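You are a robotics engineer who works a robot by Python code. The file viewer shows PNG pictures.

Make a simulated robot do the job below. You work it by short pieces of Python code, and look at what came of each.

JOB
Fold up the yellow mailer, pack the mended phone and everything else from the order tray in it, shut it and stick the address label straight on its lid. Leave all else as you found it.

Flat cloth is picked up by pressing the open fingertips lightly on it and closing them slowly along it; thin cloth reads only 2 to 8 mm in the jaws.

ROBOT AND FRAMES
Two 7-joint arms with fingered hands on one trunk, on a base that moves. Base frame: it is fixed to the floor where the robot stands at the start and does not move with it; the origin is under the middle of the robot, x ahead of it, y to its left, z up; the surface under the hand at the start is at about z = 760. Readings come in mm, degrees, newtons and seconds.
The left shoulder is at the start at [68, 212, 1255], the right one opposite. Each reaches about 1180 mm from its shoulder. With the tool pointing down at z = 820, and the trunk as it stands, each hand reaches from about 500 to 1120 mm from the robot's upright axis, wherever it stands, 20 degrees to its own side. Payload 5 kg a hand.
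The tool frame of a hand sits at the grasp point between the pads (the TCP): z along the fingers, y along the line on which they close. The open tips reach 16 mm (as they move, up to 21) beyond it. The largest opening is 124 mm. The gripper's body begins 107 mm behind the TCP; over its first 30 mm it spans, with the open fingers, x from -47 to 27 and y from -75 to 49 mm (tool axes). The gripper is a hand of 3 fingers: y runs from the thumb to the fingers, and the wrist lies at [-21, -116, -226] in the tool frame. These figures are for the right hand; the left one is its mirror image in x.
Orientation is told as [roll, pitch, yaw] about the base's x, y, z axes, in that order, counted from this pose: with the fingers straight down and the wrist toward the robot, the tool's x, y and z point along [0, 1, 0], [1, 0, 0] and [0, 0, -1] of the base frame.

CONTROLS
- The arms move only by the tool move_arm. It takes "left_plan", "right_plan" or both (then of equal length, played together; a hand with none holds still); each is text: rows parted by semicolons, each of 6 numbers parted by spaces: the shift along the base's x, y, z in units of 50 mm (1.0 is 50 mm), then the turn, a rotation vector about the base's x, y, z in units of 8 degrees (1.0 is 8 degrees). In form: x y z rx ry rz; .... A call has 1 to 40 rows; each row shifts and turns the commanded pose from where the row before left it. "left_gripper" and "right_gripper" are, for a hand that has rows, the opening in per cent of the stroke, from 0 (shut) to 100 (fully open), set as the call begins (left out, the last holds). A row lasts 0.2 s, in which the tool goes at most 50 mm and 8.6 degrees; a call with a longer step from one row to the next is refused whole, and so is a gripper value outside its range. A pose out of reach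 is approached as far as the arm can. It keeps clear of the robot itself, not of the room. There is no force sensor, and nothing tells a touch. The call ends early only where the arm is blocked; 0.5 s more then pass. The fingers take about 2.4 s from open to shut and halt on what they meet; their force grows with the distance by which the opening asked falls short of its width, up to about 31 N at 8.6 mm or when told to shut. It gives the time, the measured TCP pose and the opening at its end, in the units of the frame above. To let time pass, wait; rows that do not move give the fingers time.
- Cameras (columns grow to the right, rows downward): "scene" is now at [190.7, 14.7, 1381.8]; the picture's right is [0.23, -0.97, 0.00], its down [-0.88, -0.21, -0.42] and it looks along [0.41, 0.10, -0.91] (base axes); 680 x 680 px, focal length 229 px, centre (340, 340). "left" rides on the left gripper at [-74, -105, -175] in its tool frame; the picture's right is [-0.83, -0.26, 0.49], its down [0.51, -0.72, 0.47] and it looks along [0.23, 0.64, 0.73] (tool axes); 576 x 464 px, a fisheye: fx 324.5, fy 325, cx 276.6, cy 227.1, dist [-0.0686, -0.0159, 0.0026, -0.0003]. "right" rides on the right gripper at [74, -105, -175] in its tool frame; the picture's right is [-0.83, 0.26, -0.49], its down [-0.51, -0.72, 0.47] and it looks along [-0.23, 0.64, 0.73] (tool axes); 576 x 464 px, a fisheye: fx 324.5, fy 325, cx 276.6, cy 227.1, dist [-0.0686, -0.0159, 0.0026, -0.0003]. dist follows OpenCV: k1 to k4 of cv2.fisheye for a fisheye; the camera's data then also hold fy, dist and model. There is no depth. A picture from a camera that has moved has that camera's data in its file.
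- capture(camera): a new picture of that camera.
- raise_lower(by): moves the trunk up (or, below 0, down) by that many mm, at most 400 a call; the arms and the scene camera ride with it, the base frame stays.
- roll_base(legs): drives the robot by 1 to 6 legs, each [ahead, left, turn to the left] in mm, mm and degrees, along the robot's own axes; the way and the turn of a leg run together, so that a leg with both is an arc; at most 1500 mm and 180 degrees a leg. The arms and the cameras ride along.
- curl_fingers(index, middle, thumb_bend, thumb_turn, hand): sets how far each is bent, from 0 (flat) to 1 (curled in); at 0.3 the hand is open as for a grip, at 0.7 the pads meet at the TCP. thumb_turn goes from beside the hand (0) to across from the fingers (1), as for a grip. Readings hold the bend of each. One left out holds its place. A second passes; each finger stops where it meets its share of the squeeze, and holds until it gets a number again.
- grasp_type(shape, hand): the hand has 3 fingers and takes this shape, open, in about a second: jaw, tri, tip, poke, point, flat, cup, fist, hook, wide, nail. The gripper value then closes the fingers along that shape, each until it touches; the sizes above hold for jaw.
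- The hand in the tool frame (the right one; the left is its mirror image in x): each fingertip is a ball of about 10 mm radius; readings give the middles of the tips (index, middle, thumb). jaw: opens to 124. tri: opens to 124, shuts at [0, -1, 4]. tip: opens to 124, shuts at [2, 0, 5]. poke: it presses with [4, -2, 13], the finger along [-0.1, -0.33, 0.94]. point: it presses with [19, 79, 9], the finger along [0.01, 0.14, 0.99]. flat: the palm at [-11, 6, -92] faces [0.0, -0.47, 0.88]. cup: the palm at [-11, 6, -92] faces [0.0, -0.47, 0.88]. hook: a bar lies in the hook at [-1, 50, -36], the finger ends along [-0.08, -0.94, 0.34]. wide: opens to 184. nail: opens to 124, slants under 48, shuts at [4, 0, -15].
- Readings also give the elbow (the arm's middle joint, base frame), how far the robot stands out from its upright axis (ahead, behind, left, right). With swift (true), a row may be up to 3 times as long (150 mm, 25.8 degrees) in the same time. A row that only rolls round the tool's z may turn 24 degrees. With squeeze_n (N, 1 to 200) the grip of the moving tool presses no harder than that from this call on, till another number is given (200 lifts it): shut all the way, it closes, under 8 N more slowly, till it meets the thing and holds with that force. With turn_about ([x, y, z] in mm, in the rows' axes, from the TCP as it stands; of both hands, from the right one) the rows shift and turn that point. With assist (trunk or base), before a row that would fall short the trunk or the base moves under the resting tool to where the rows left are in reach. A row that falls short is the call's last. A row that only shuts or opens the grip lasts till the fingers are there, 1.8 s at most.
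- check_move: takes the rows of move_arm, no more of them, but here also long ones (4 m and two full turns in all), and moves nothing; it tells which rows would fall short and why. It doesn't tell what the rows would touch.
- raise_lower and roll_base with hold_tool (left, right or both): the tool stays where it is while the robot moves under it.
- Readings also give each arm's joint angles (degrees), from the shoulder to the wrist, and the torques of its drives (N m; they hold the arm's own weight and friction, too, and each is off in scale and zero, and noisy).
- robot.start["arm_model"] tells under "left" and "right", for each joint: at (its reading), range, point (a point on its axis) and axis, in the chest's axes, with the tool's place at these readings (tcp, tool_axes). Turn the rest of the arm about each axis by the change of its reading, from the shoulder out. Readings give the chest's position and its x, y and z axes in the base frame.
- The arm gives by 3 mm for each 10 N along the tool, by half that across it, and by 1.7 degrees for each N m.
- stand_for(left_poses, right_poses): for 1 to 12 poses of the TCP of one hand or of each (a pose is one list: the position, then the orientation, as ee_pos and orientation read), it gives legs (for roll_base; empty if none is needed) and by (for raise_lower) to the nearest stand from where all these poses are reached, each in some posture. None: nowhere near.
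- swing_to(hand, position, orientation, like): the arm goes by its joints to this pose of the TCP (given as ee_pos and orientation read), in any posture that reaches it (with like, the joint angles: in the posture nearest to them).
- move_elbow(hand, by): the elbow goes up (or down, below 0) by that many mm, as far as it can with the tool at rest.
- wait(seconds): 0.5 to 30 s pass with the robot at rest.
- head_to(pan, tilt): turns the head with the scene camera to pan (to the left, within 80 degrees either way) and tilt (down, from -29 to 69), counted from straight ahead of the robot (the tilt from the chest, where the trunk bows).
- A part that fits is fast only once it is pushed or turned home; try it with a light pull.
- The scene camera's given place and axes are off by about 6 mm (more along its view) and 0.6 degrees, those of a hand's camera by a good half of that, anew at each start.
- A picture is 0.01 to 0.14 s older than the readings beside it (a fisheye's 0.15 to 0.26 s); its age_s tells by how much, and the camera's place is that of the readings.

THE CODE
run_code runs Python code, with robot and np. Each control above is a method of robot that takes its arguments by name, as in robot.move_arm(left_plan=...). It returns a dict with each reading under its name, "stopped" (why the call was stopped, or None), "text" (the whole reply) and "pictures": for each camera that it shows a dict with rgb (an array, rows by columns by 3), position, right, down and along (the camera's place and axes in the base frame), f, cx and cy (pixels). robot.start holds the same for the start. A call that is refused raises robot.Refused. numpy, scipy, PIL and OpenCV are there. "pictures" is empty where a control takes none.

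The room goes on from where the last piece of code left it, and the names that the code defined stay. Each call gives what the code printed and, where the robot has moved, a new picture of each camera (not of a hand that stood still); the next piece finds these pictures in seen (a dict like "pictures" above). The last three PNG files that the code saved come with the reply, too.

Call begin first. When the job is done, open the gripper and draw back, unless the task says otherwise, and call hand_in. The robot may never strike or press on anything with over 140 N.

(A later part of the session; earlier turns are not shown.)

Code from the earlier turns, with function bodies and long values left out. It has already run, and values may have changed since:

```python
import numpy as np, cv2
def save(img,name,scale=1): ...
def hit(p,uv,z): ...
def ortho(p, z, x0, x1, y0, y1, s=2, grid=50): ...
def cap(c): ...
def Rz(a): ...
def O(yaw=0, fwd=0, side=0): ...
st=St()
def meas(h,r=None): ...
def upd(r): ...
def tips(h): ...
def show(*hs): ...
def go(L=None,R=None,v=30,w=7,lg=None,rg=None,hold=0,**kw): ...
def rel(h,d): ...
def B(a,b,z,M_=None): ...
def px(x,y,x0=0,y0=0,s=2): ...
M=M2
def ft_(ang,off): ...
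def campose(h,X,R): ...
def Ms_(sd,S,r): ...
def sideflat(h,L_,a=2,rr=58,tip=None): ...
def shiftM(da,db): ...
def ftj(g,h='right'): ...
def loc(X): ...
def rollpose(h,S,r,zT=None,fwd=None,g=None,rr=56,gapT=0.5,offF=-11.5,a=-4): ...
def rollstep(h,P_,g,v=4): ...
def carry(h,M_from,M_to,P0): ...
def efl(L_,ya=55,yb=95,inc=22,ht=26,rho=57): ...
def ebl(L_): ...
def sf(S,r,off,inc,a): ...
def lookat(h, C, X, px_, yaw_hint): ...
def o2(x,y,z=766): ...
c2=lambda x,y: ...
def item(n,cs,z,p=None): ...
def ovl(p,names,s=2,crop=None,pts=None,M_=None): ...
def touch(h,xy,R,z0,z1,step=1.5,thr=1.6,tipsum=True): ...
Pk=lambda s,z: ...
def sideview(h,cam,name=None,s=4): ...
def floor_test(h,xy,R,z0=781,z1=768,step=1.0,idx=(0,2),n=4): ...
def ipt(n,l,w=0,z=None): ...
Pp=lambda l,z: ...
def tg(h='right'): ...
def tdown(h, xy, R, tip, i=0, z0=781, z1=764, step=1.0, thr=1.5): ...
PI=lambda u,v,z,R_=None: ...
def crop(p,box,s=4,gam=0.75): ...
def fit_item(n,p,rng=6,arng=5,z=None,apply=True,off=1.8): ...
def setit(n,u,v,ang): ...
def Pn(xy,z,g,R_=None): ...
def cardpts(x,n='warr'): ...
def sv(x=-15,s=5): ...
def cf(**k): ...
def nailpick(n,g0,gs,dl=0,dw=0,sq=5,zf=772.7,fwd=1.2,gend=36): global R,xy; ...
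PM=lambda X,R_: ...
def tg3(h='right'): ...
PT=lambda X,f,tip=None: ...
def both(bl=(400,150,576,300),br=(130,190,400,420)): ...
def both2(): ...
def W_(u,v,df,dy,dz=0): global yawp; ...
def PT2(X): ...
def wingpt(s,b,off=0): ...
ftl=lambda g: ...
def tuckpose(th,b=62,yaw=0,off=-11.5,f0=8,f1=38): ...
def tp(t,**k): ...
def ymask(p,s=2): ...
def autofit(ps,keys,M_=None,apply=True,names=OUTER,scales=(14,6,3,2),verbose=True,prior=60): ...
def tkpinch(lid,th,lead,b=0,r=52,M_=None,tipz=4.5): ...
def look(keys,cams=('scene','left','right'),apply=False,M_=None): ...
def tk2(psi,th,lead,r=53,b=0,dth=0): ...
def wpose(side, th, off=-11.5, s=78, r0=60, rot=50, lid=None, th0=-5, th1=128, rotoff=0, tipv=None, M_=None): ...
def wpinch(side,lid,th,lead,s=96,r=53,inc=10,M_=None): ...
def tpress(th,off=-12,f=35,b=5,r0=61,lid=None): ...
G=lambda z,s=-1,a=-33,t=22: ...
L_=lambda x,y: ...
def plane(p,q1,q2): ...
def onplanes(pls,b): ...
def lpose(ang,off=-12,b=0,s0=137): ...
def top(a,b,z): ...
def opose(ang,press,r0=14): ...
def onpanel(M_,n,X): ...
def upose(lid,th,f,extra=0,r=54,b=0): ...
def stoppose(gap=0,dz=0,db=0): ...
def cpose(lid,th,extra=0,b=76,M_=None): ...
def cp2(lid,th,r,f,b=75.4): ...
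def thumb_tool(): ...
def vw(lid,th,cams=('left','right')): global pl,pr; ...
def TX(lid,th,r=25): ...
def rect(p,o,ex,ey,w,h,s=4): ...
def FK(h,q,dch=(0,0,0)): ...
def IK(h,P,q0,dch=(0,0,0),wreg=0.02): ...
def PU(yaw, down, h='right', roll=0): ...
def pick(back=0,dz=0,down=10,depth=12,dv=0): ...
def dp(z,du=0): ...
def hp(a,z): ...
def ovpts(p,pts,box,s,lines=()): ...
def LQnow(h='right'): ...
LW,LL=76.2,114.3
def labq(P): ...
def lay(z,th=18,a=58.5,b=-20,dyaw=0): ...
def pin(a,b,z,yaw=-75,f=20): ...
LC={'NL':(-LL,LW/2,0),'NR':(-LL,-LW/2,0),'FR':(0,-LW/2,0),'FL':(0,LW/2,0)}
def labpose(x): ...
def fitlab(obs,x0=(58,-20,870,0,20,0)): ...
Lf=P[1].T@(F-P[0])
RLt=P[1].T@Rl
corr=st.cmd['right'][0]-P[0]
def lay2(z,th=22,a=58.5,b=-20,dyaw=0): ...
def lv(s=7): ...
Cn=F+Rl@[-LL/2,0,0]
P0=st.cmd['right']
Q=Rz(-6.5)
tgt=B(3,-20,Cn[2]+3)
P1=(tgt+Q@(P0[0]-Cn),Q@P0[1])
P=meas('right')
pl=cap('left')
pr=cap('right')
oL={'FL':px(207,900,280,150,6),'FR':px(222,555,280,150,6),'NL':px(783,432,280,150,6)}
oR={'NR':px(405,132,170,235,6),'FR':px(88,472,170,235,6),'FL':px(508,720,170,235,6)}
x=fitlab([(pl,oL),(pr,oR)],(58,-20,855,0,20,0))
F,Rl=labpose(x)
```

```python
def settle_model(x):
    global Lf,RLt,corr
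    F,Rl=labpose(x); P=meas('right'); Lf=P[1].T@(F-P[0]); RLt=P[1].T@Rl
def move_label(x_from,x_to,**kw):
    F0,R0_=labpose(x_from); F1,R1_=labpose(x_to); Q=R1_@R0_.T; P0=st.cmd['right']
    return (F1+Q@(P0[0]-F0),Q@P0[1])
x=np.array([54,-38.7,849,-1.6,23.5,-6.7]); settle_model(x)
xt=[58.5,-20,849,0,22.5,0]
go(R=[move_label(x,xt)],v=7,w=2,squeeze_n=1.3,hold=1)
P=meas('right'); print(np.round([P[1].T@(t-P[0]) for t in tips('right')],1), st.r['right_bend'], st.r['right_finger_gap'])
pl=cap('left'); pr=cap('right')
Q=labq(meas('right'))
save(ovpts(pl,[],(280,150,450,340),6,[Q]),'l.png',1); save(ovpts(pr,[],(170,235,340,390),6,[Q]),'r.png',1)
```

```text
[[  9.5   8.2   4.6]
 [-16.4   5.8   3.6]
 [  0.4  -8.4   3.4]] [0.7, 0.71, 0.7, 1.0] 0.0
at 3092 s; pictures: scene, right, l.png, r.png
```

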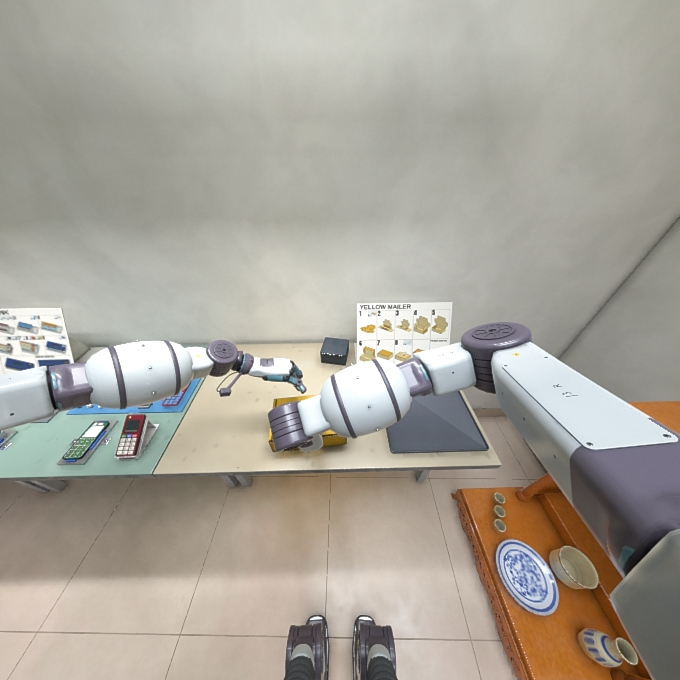

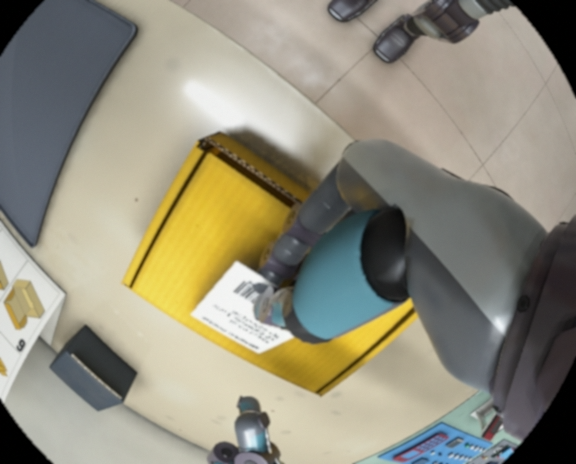

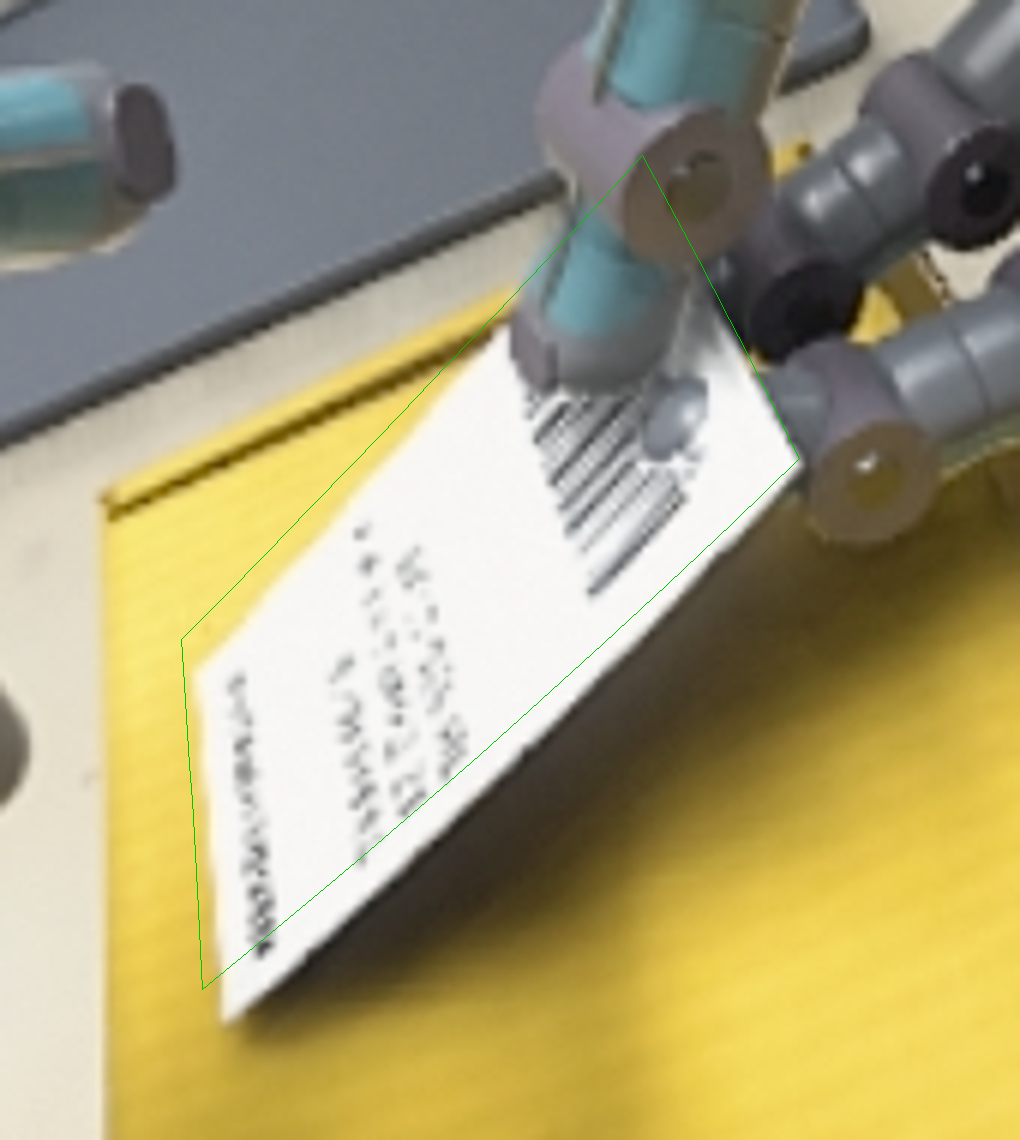

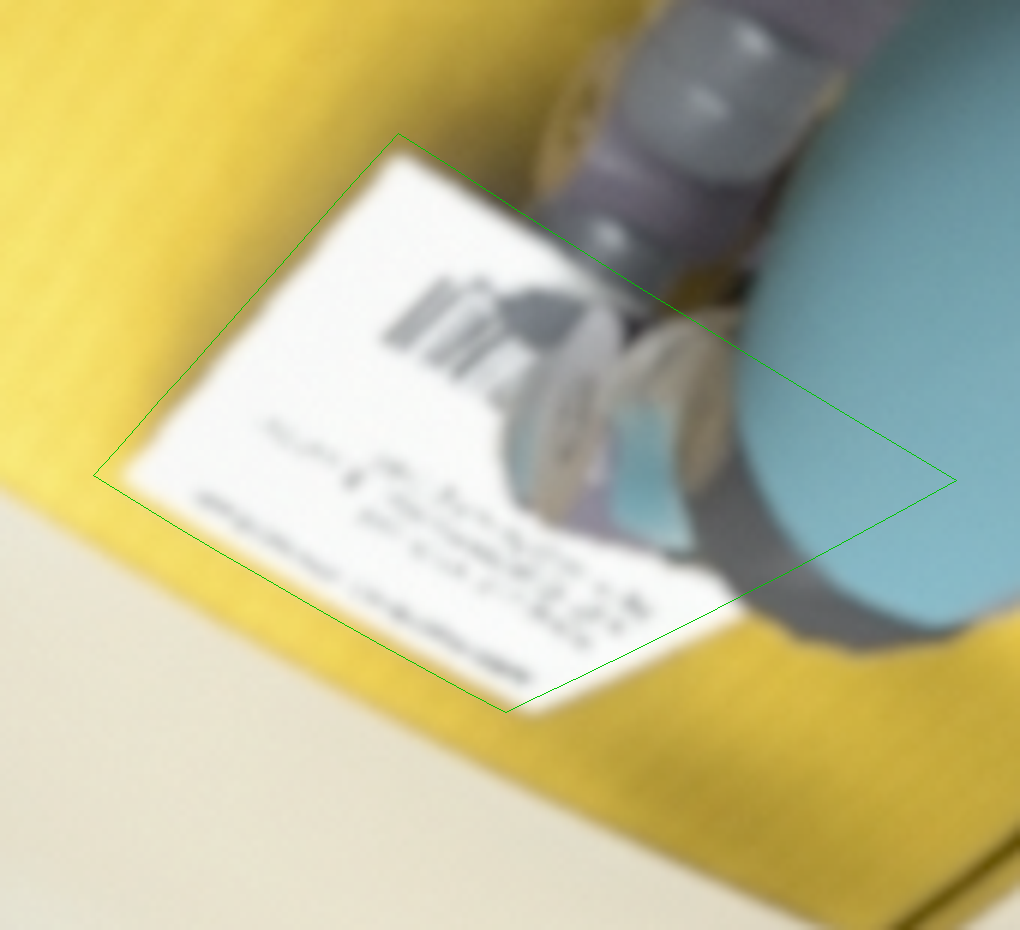

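```python
oL={'FL':px(223,1028,280,150,6),'FR':px(196,668,280,150,6),'NL':px(808,462,280,150,6)}
oR={'NR':px(399,148,170,235,6),'FR':px(118,476,170,235,6),'FL':px(528,720,170,235,6)}
x=fitlab([(pl,oL),(pr,oR)],(58,-20,855,0,20,0)); fitlab([(pl,oL)],x); fitlab([(pr,oR)],x)
F,Rl=labpose(x); print([loc(F+Rl@np.array(v)).round(1) for v in LC.values()])
print('tips in label frame',np.round([Rl.T@(t-F) for t in tips('right')],1))
print('box',[loc(hit(pr,uv,841)).round(1) for uv in [(122.5,283),(322.5,395),(199,142)]], loc(hit(pl,px(97,493,280,150,6),841)).round(1), loc(hit(pl,px(105,1100,280,150,6),841)).round(1))
print('far corners on lid plane',[loc(hit(p,o[k],842)).round(1) for p,o in ((pl,oL),(pr,oR)) for k in ('FL','FR')])
print('left tip',loc(tips('left')[0]).round(1), loc(st.cmd['left'][0]+st.cmd['left'][1]@np.array([-3.1,14,7.3])).round(1))
```

```text
lab a,b,z,roll,tilt,yaw [ 58.1 -16.1 846.2   0.8  24.1   1.9] res [-0.4 -1.6 -0.6  0.5 -0.8  0.3  0.4 -0.2  0.7  0.6  0.8 -1.4]
lab a,b,z,roll,tilt,yaw [ 56.  -11.9 849.3  -0.1  25.6   0.8] res [ 0.  0. -0.  0.  0. -0.]
lab a,b,z,roll,tilt,yaw [ 56.7 -17.1 848.8   2.   24.7   1.6] res [-0.  0. -0.  0. -0. -0.]
[array([-47.2,  18.6, 131.3]), array([-45.1, -57.5, 130.4]), array([ 59.1, -54.1,  83.7]), array([57.1, 22. , 84.6])]
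tips in label frame [[-102.8  -12.6   -6.8]
 [-102.6   13.4   -6.3]
 [-102.5   -2.3    9.1]]
box [array([  79.6, -125.8,   79. ]), array([ 77.5, 122.9,  79. ]), array([ -79.8, -125.6,   79. ])] [  80.7 -124.9   79. ] [79.5 24.8 79. ]
far corners on lid plane [array([59.1, 20.1, 80. ]), array([ 60.3, -59. ,  80. ]), array([63.5, 24.8, 80. ]), array([ 62.2, -54.4,  80. ])]
left tip [ 59.6  21.8 150.3] [ 54.9  22.2 153.8]
at 3092 s; pictures: none, as the robot has not moved
```

```python
x=np.array([58,-16,846.5,0.8,24.3,1.7]); settle_model(x)
xm=[58.5,-21,845,0,23.5,0.3]; xt=[58.5,-21,841,0,23,0.3]
tipI=np.array([-3.1,14,7.3]); eL=np.array([4.7,-0.4,-3.5])
def pin(a,b,z,yaw=-72,f=15):
    R_=O(yaw,f); return (B(a,b,z)-Rz(M['yaw'])@eL-R_@tipI,R_)
go(R=[move_label(x,xm),move_label(x,xt)],L=[pin(56,0,890),pin(54,-20,868)],v=6,w=2,hold=2)
show()
print('left tips',[loc(t).round(1) for t in tips('left')],'right',[loc(t).round(1) for t in tips('right')])
pl=cap('left'); pr=cap('right')
Q=labq(meas('right'))
save(ovpts(pl,[],(240,130,480,370),4,[Q]),'l.png',1); save(ovpts(pr,[],(170,235,340,390),6,[Q]),'r.png',1)
```

```text
left pos [381.7  61.9 869.1] err [ 2.8  0.1 -5.8] rerr [ 0.  -0.1 -0.1] gap 0.0 tips [[385.9, 45.0, 866.3], [388.2, 83.3, 923.4], [343.6, 14.3, 916.6]] q [82.5, 51.5, -108.4, 97.9, -50.5, 19.2, 113.9] elb [  85.8  510.7 1276.9]
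right pos [294.1  33.2 882.8] err [-0.8  0.6  0.3] rerr [-0.2  0.9  0.2] gap 0.0 tips [[295.7, 23.1, 874.2], [292.9, 49.0, 874.7], [300.9, 34.1, 888.8]] q [80.5, 15.5, -111.1, 113.4, 37.9, -83.8, -78.1] elb [ 217.5 -360.4 1220.8]
left tips [array([ 54.3, -21.4, 104.3]), array([ 60.8,  16.5, 161.4]), array([  8.9, -47.3, 154.6])] right [array([-37.7, -33.2, 112.2]), array([-37.6,  -7.2, 112.7]), array([-31.3, -22.8, 126.8])]
at 3095 s; pictures: scene, right, left, l.png, r.png
```

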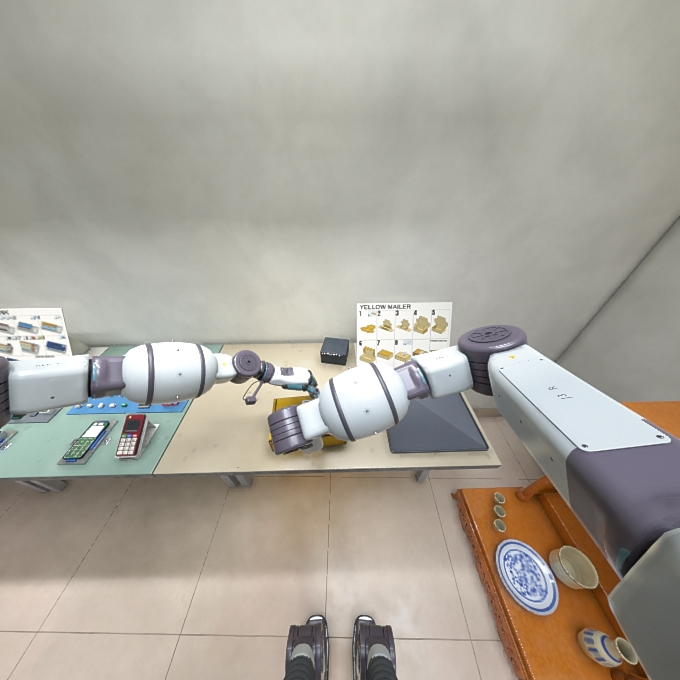

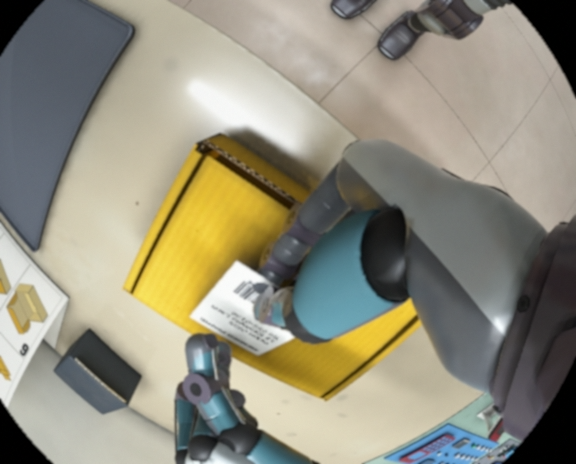

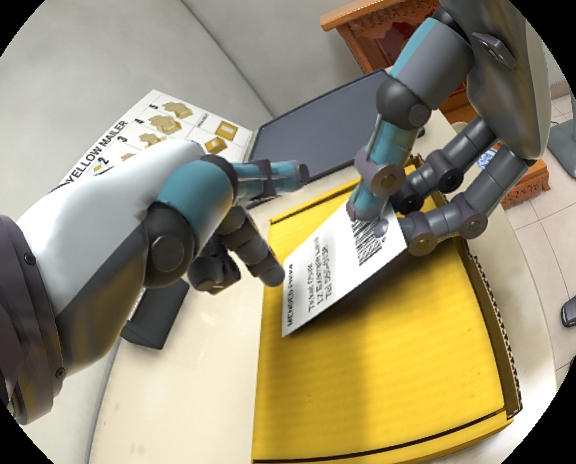

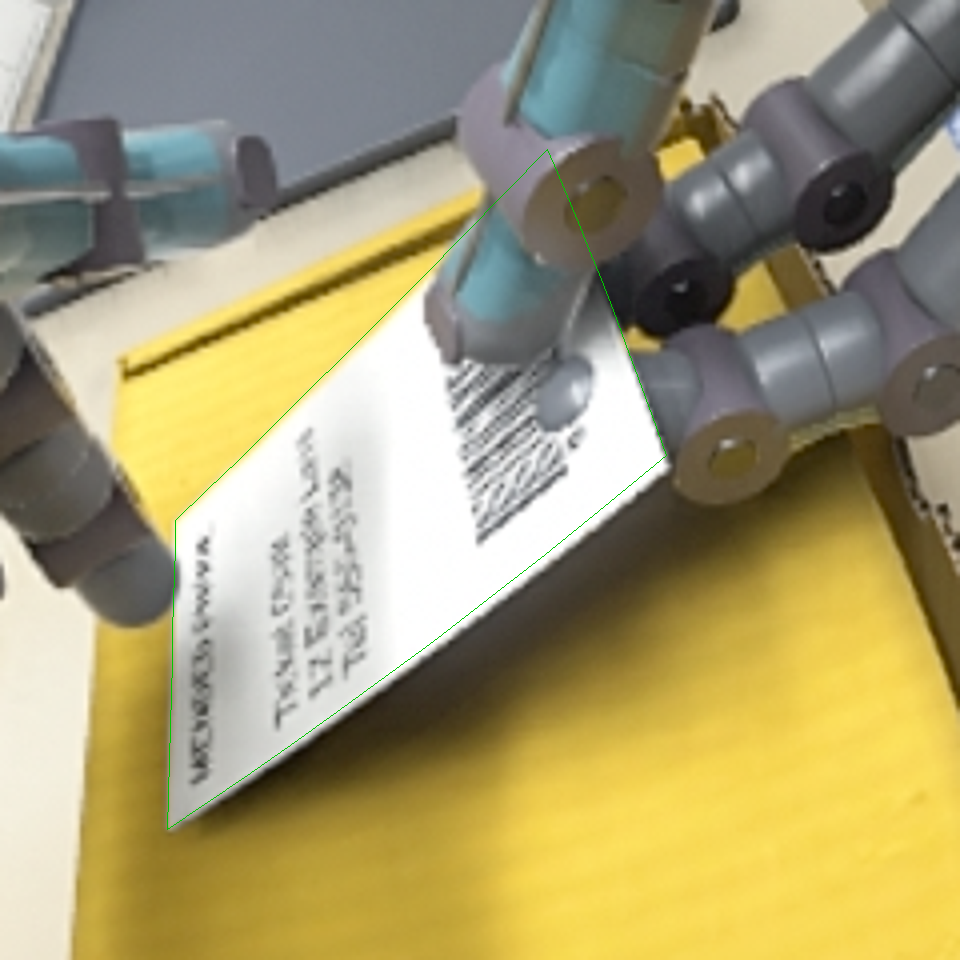

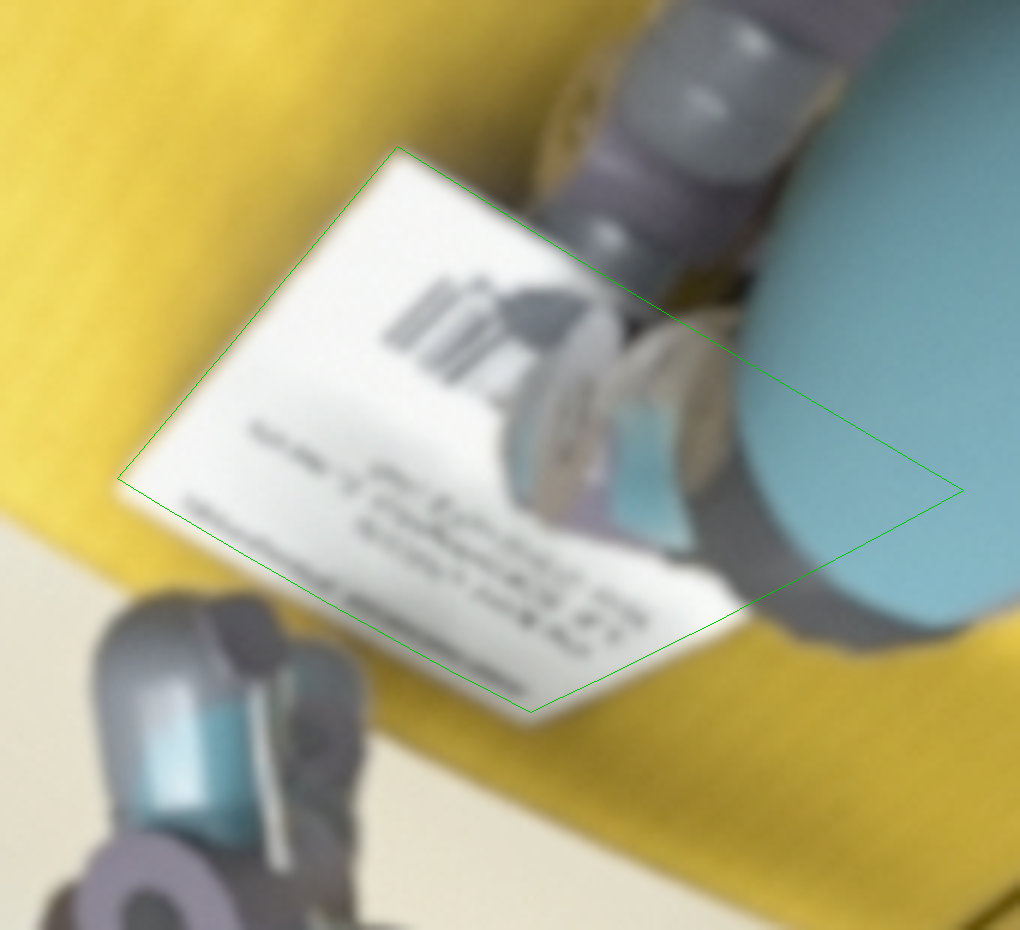

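```python
save(ortho(pl,841,230,440,-90,200,4,grid=50),'o1.png',1)
fl=[loc(hit(pl,px(*q,240,130,4),841.5)) for q in [(166,831),(176,522)]]
be=[loc(hit(pl,q,841)) for q in [px(116,357,240,130,4),px(75,955,240,130,4),(252,458)]]
print(np.round(fl,1),np.round(be,1))
fr=[loc(hit(pr,px(*q,170,235,6),841.5)) for q in [(530,732),(110,490)]]
print(np.round(fr,1),[loc(hit(pr,uv,841)).round(1) for uv in [(123,288.5),(325.5,400.5)]])
x=fitlab([(pl,{'FL':px(166,831,240,130,4),'FR':px(176,522,240,130,4),'NL':px(673,466,240,130,4)}),(pr,{'NR':px(398,148,170,235,6),'FR':px(110,490,170,235,6),'FL':px(530,732,170,235,6)})],xt)
```

```text
[[ 58.8  19.2  79.5]
 [ 59.  -56.3  79.5]] [[  79.5 -123.8   79. ]
 [  77.3   40.5   79. ]
 [  77.2  110.5   79. ]]
[[ 61.9  20.3  79.5]
 [ 61.3 -58.1  79.5]] [array([  80. , -125.5,   79. ]), array([ 80.4, 122.6,  79. ])]
lab a,b,z,roll,tilt,yaw [ 60.1 -19.2 841.3  -0.2  22.2   0.5] res [-0.8  0.1 -1.4 -0.2 -0.4 -0.5  0.7 -0.4  1.1 -0.1  0.1 -2. ]
at 3095 s; pictures: o1.png
```

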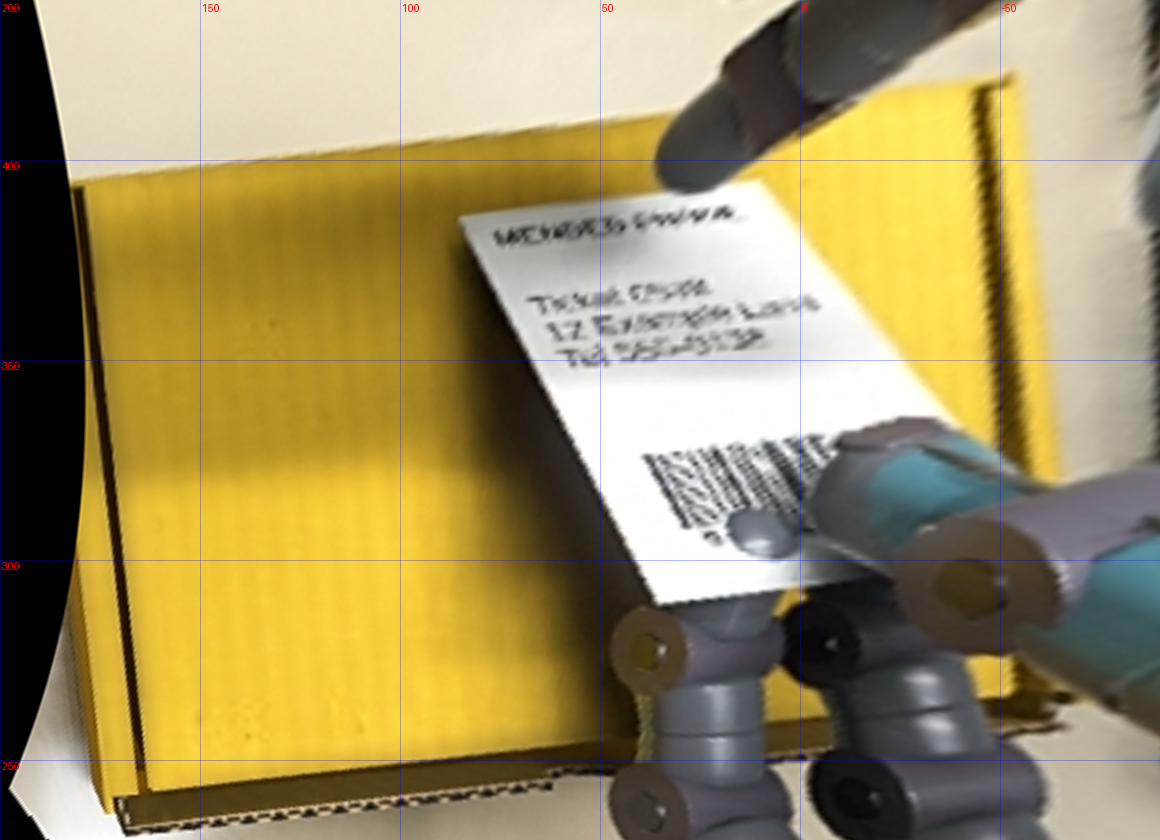

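```python
go(L=[pin(53.5,-19,860),pin(53,-19,854.5)],v=2.5,hold=2)
print('left tips',[loc(t).round(1) for t in tips('left')])
pl0=cap('left')
save(crop(pl0,(240,130,480,370),4),'l0.png',1)
r_=robot.curl_fingers(thumb_bend=0.6,hand='right'); upd(r_)
print('right',[loc(t).round(1) for t in tips('right')],st.r['right_bend'])
pl=cap('left'); pr=cap('right')
save(crop(pl,(240,130,480,370),4),'l.png',1); save(ovpts(pr,[],(170,235,340,390),6,[Q]),'r.png',1)
```

```text
left tips [array([ 52.1, -17.9,  92.1]), array([ 60.3,  17.8, 149.1]), array([  8.4, -46. , 142.3])]
right [array([-36.8, -32.7, 113.2]), array([-38. ,  -7.2, 112.6]), array([-30.3, -21.8, 130.1])] [0.7, 0.71, 0.69, 1.0]
at 3098 s; pictures: scene, right, left, l0.png, l.png, r.png
```

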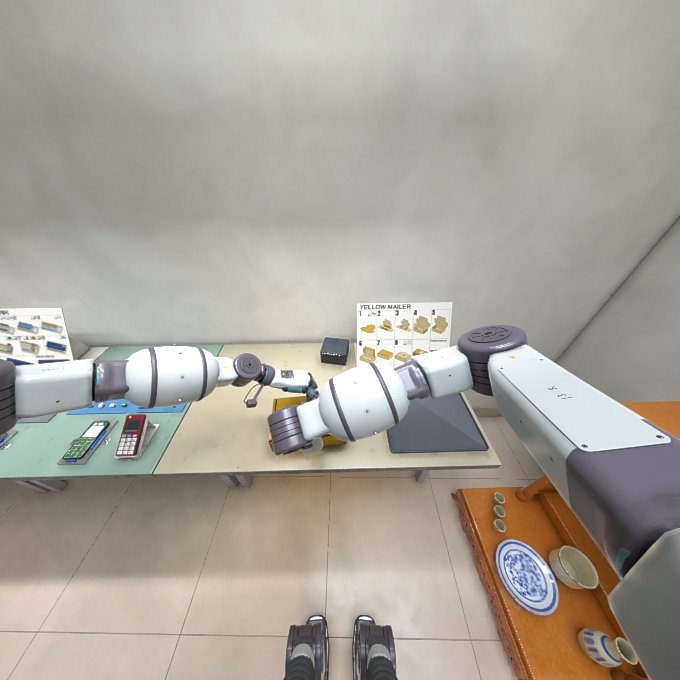

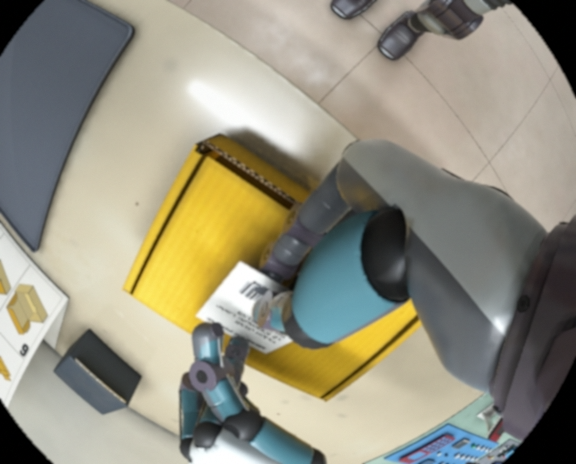

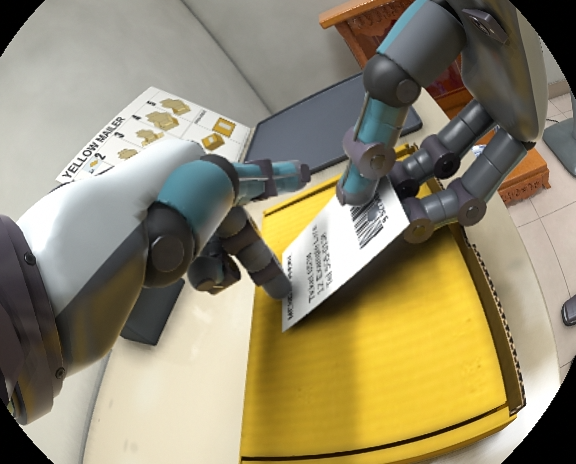

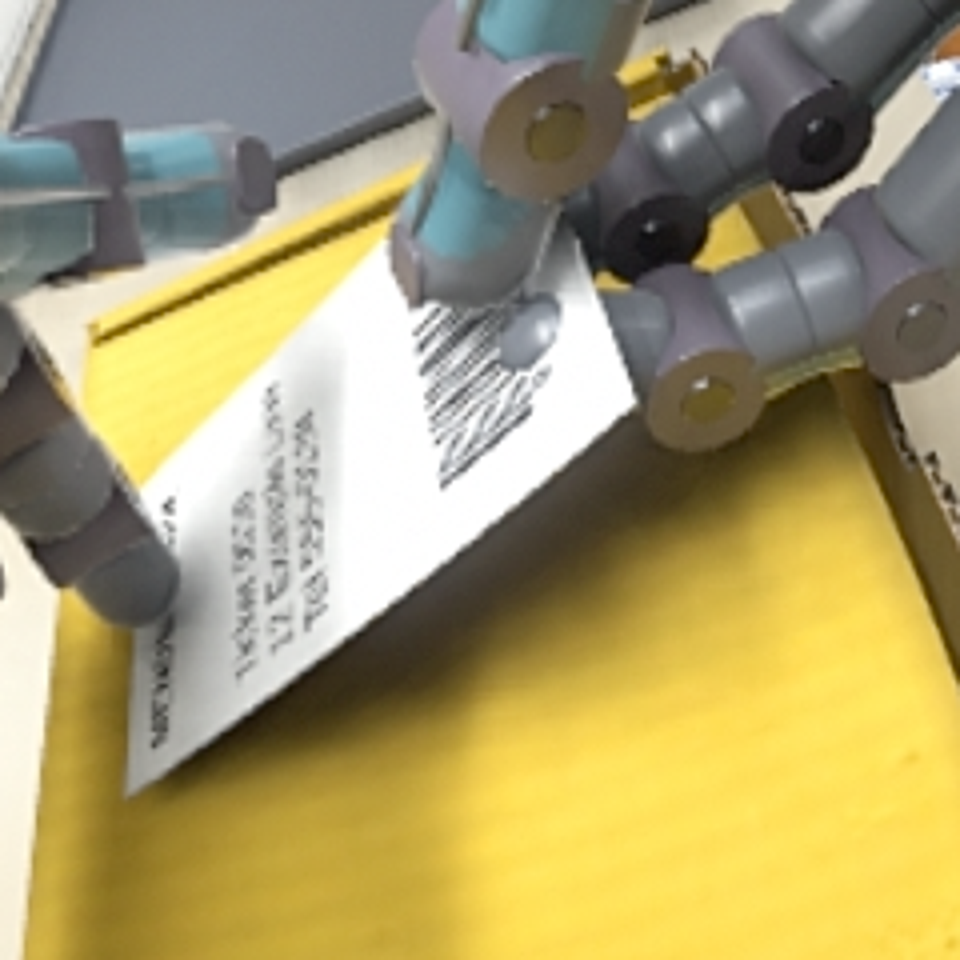

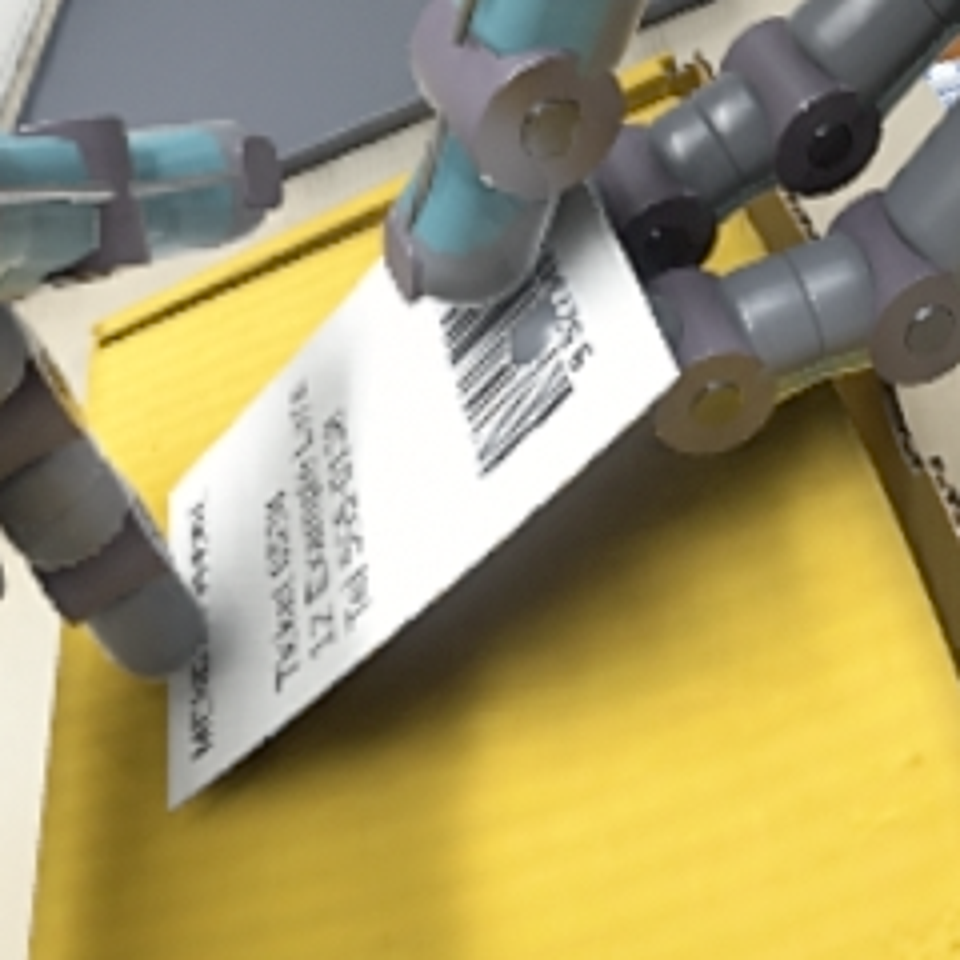

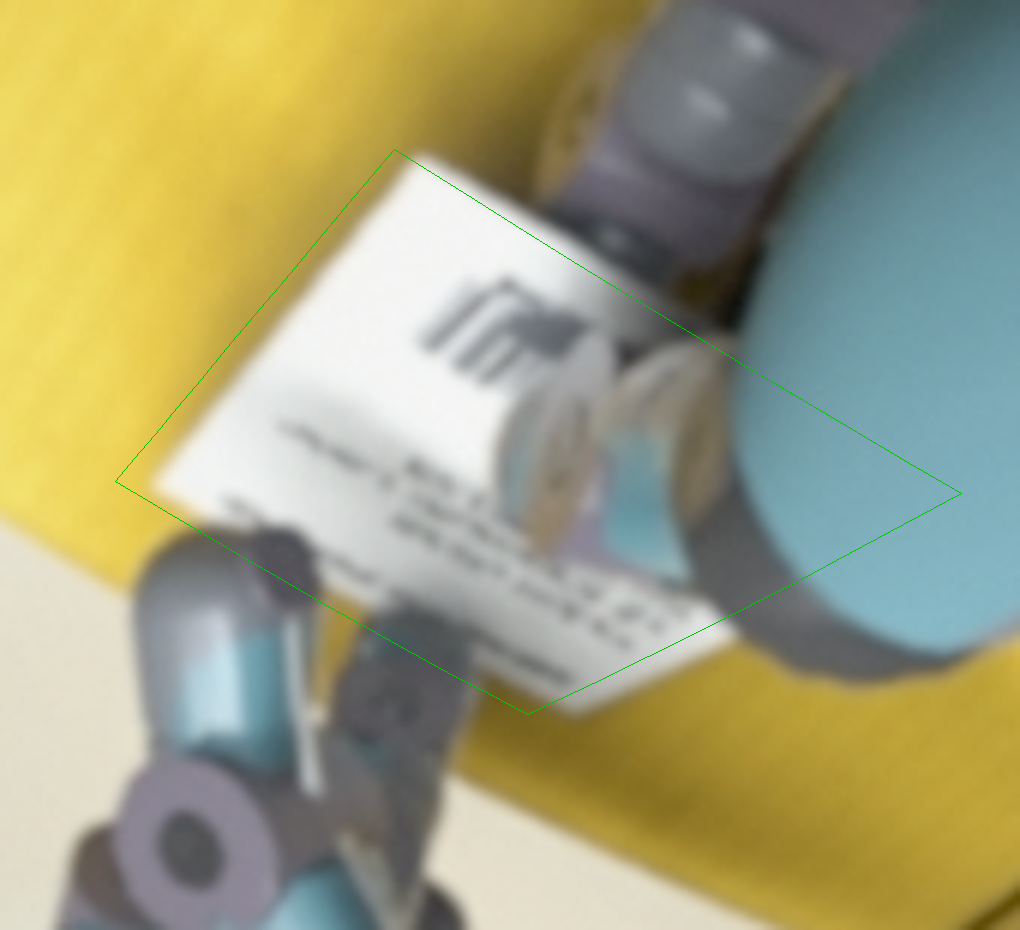

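```python
print(r_['text'])
for h in ('left','right'):
    P=meas(h); print(h,np.round([P[1].T@(t-P[0]) for t in tips(h)],1).tolist(),[loc(t).round(1) for t in tips(h)])
oL={'FL':px(168,812,240,130,4),'FR':px(168,494,240,130,4),'NL':px(681,372,240,130,4)}
oR={'NR':px(423,152,170,235,6),'FR':px(148,485,170,235,6),'FL':px(578,718,170,235,6)}
x=fitlab([(pl,oL),(pr,oR)],xt)
print(np.round([loc(hit(pl,oL[k],841.5)) for k in ('FL','FR')],1),np.round([loc(hit(pl,q,841)) for q in [px(92,325,240,130,4),px(28,955,240,130,4)]],1))
print(np.round([loc(hit(pr,oR[k],841.5)) for k in ('FL','FR')],1))
```

```text
clock: 3098.3
left_ee_pos: [339.8, 183.9, 857.1]
left_orientation: [0.0, -15.0, -53.1]
left_finger_gap: 0.0
left_shape: poke
left_bend: [0.71, 0.93, 0.0, 0.08]
left_fingertips: [[-3.7, 2.2, 4.5], [12.9, -3.7, -57.2], [-52.5, 45.6, -37.8]]
left_joint angles: [80.8, 51.2, -107.4, 96.8, -49.9, 19.2, 112.3]
left_joint torques: [46.19, 5.27, 13.24, 5.7, 0.78, -0.17, 0.06]
left_elbow: [-86.0, 510.6, 1266.7]
right_ee_pos: [267.0, 127.0, 882.7]
right_orientation: [10.5, 62.7, -145.1]
right_finger_gap: 6.2
right_shape: fingers
right_bend: [0.7, 0.71, 0.69, 1.0]
right_fingertips: [[9.0, 6.7, 5.2], [-16.4, 5.8, 3.6], [-0.4, -12.1, 3.0]]
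right_joint angles: [80.4, 15.5, -111.1, 113.4, 37.8, -83.9, -78.1]
right_joint torques: [37.06, -1.52, 17.05, 4.93, -0.64, -0.4, 0.06]
right_elbow: [323.0, -269.9, 1220.8]
trunk travel left (down, up): [-558.0, 5.0]
robot x, y, heading: [-201.0, -128.9, 19.0]
stands out: [655.0, 260.0, 653.0, 386.0]
chest position: [-215.1, -129.1, 1377.1]
chest axes: [[0.9369, 0.3197, -0.1417], [-0.323, 0.9464, 0.0], [0.1341, 0.0458, 0.9899]]
head pan, tilt: [0.0, 40.0]
left [[-3.7, 2.2, 4.5], [12.9, -3.7, -57.2], [-52.5, 45.6, -37.8]] [array([48.7, -6.7, 91.3]), array([ 60.6,  17.9, 149.4]), array([  7.1, -46.8, 143.4])]
right [[9.0, 6.7, 5.2], [-16.4, 5.8, 3.6], [-0.4, -12.1, 3.0]] [array([-36.8, -32.7, 113.2]), array([-38. ,  -7.2, 112.6]), array([-30.3, -21.8, 130.1])]
lab a,b,z,roll,tilt,yaw [ 52.6 -14.3 840.1  -0.7  24.7   2.3] res [-1.2 -0.2 -2.3 -0.6 -0.8 -0.3  0.8 -0.7  2.  -0.6  1.  -2.9]
[[ 48.7  25.5  79.5]
 [ 51.4 -49.4  79.5]] [[  76.7 -120.7   79. ]
 [  76.    47.1   79. ]]
[[ 53.3  24.4  79.5]
 [ 55.4 -53.6  79.5]]
at 3098 s; pictures: none, as the robot has not moved
```

```python
r_=robot.curl_fingers(thumb_bend=0.58,hand='right'); upd(r_)
print(st.r['right_bend'],st.r['right_fingertips'],st.r['left_fingertips'],st.r['left_bend'])
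pl0=cap('left'); save(crop(pl0,(240,130,480,370),4),'l0.png',1)
print('right',[loc(t).round(1) for t in tips('right')])
```

```text
[0.7, 0.71, 0.67, 1.0] [[9.0, 6.7, 5.2], [-16.4, 5.8, 3.6], [0.8, -14.5, 2.4]] [[-3.6, 4.2, 4.9], [12.9, -3.7, -57.2], [-52.5, 45.6, -37.8]] [0.69, 0.93, 0.0, 0.08]
right [array([-36.6, -32.7, 113.3]), array([-37.7,  -7.2, 112.7]), array([-29.6, -22.8, 132.7])]
at 3100 s; pictures: scene, right, l0.png
```

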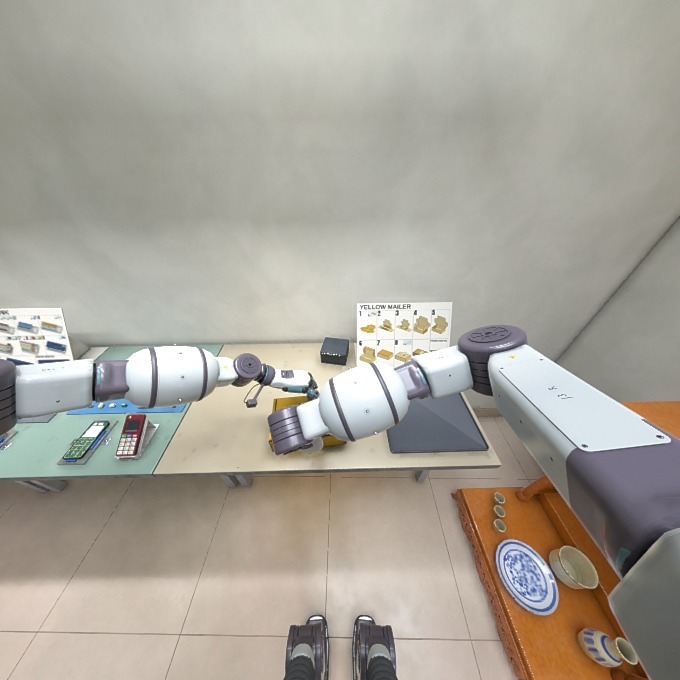

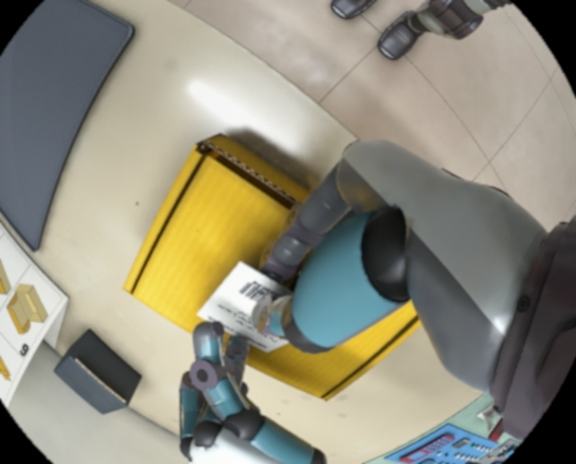

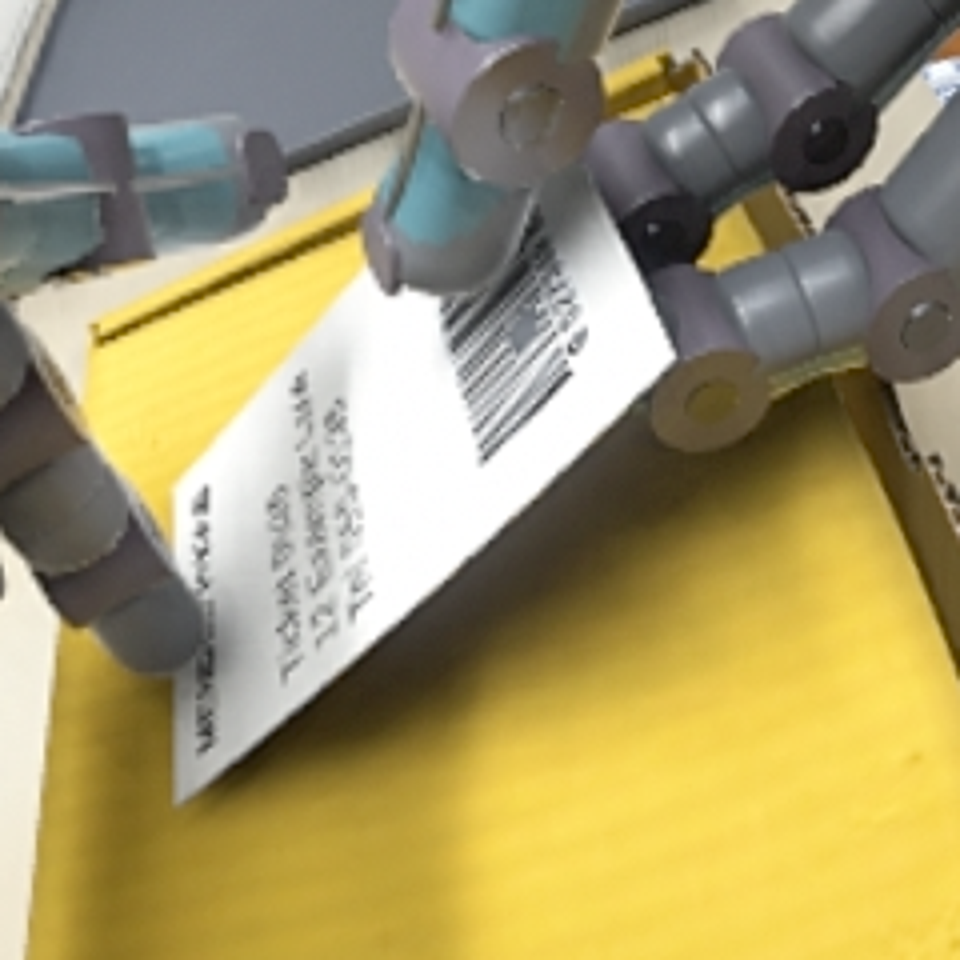

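```python
go(L=[rel('left',[0,0,9])],v=4,hold=2)
pl0=cap('left'); save(crop(pl0,(240,130,480,370),4),'l0.png',1)
print('right',[loc(t).round(1) for t in tips('right')])
go(R=[rel('right',Rz(M['yaw'])@[-7,0,0])],v=4,hold=2)
pl=cap('left'); pr=cap('right'); save(crop(pl,(240,130,480,370),4),'l.png',1); save(crop(pr,(170,235,340,390),6),'r.png',1)
print('right',[loc(t).round(1) for t in tips('right')],st.r['right_bend'])
```

```text
right [array([-36.7, -32.6, 113.3]), array([-37.8,  -7.2, 112.7]), array([-21.9, -19. , 143.6])]
right [array([-44.5, -32.4, 111.9]), array([-45.7,  -6.9, 111.3]), array([-29.1, -17.2, 145.2])] [0.7, 0.71, 0.6, 1.0]
at 3102 s; pictures: scene, right, left, l0.png, l.png, r.png
```

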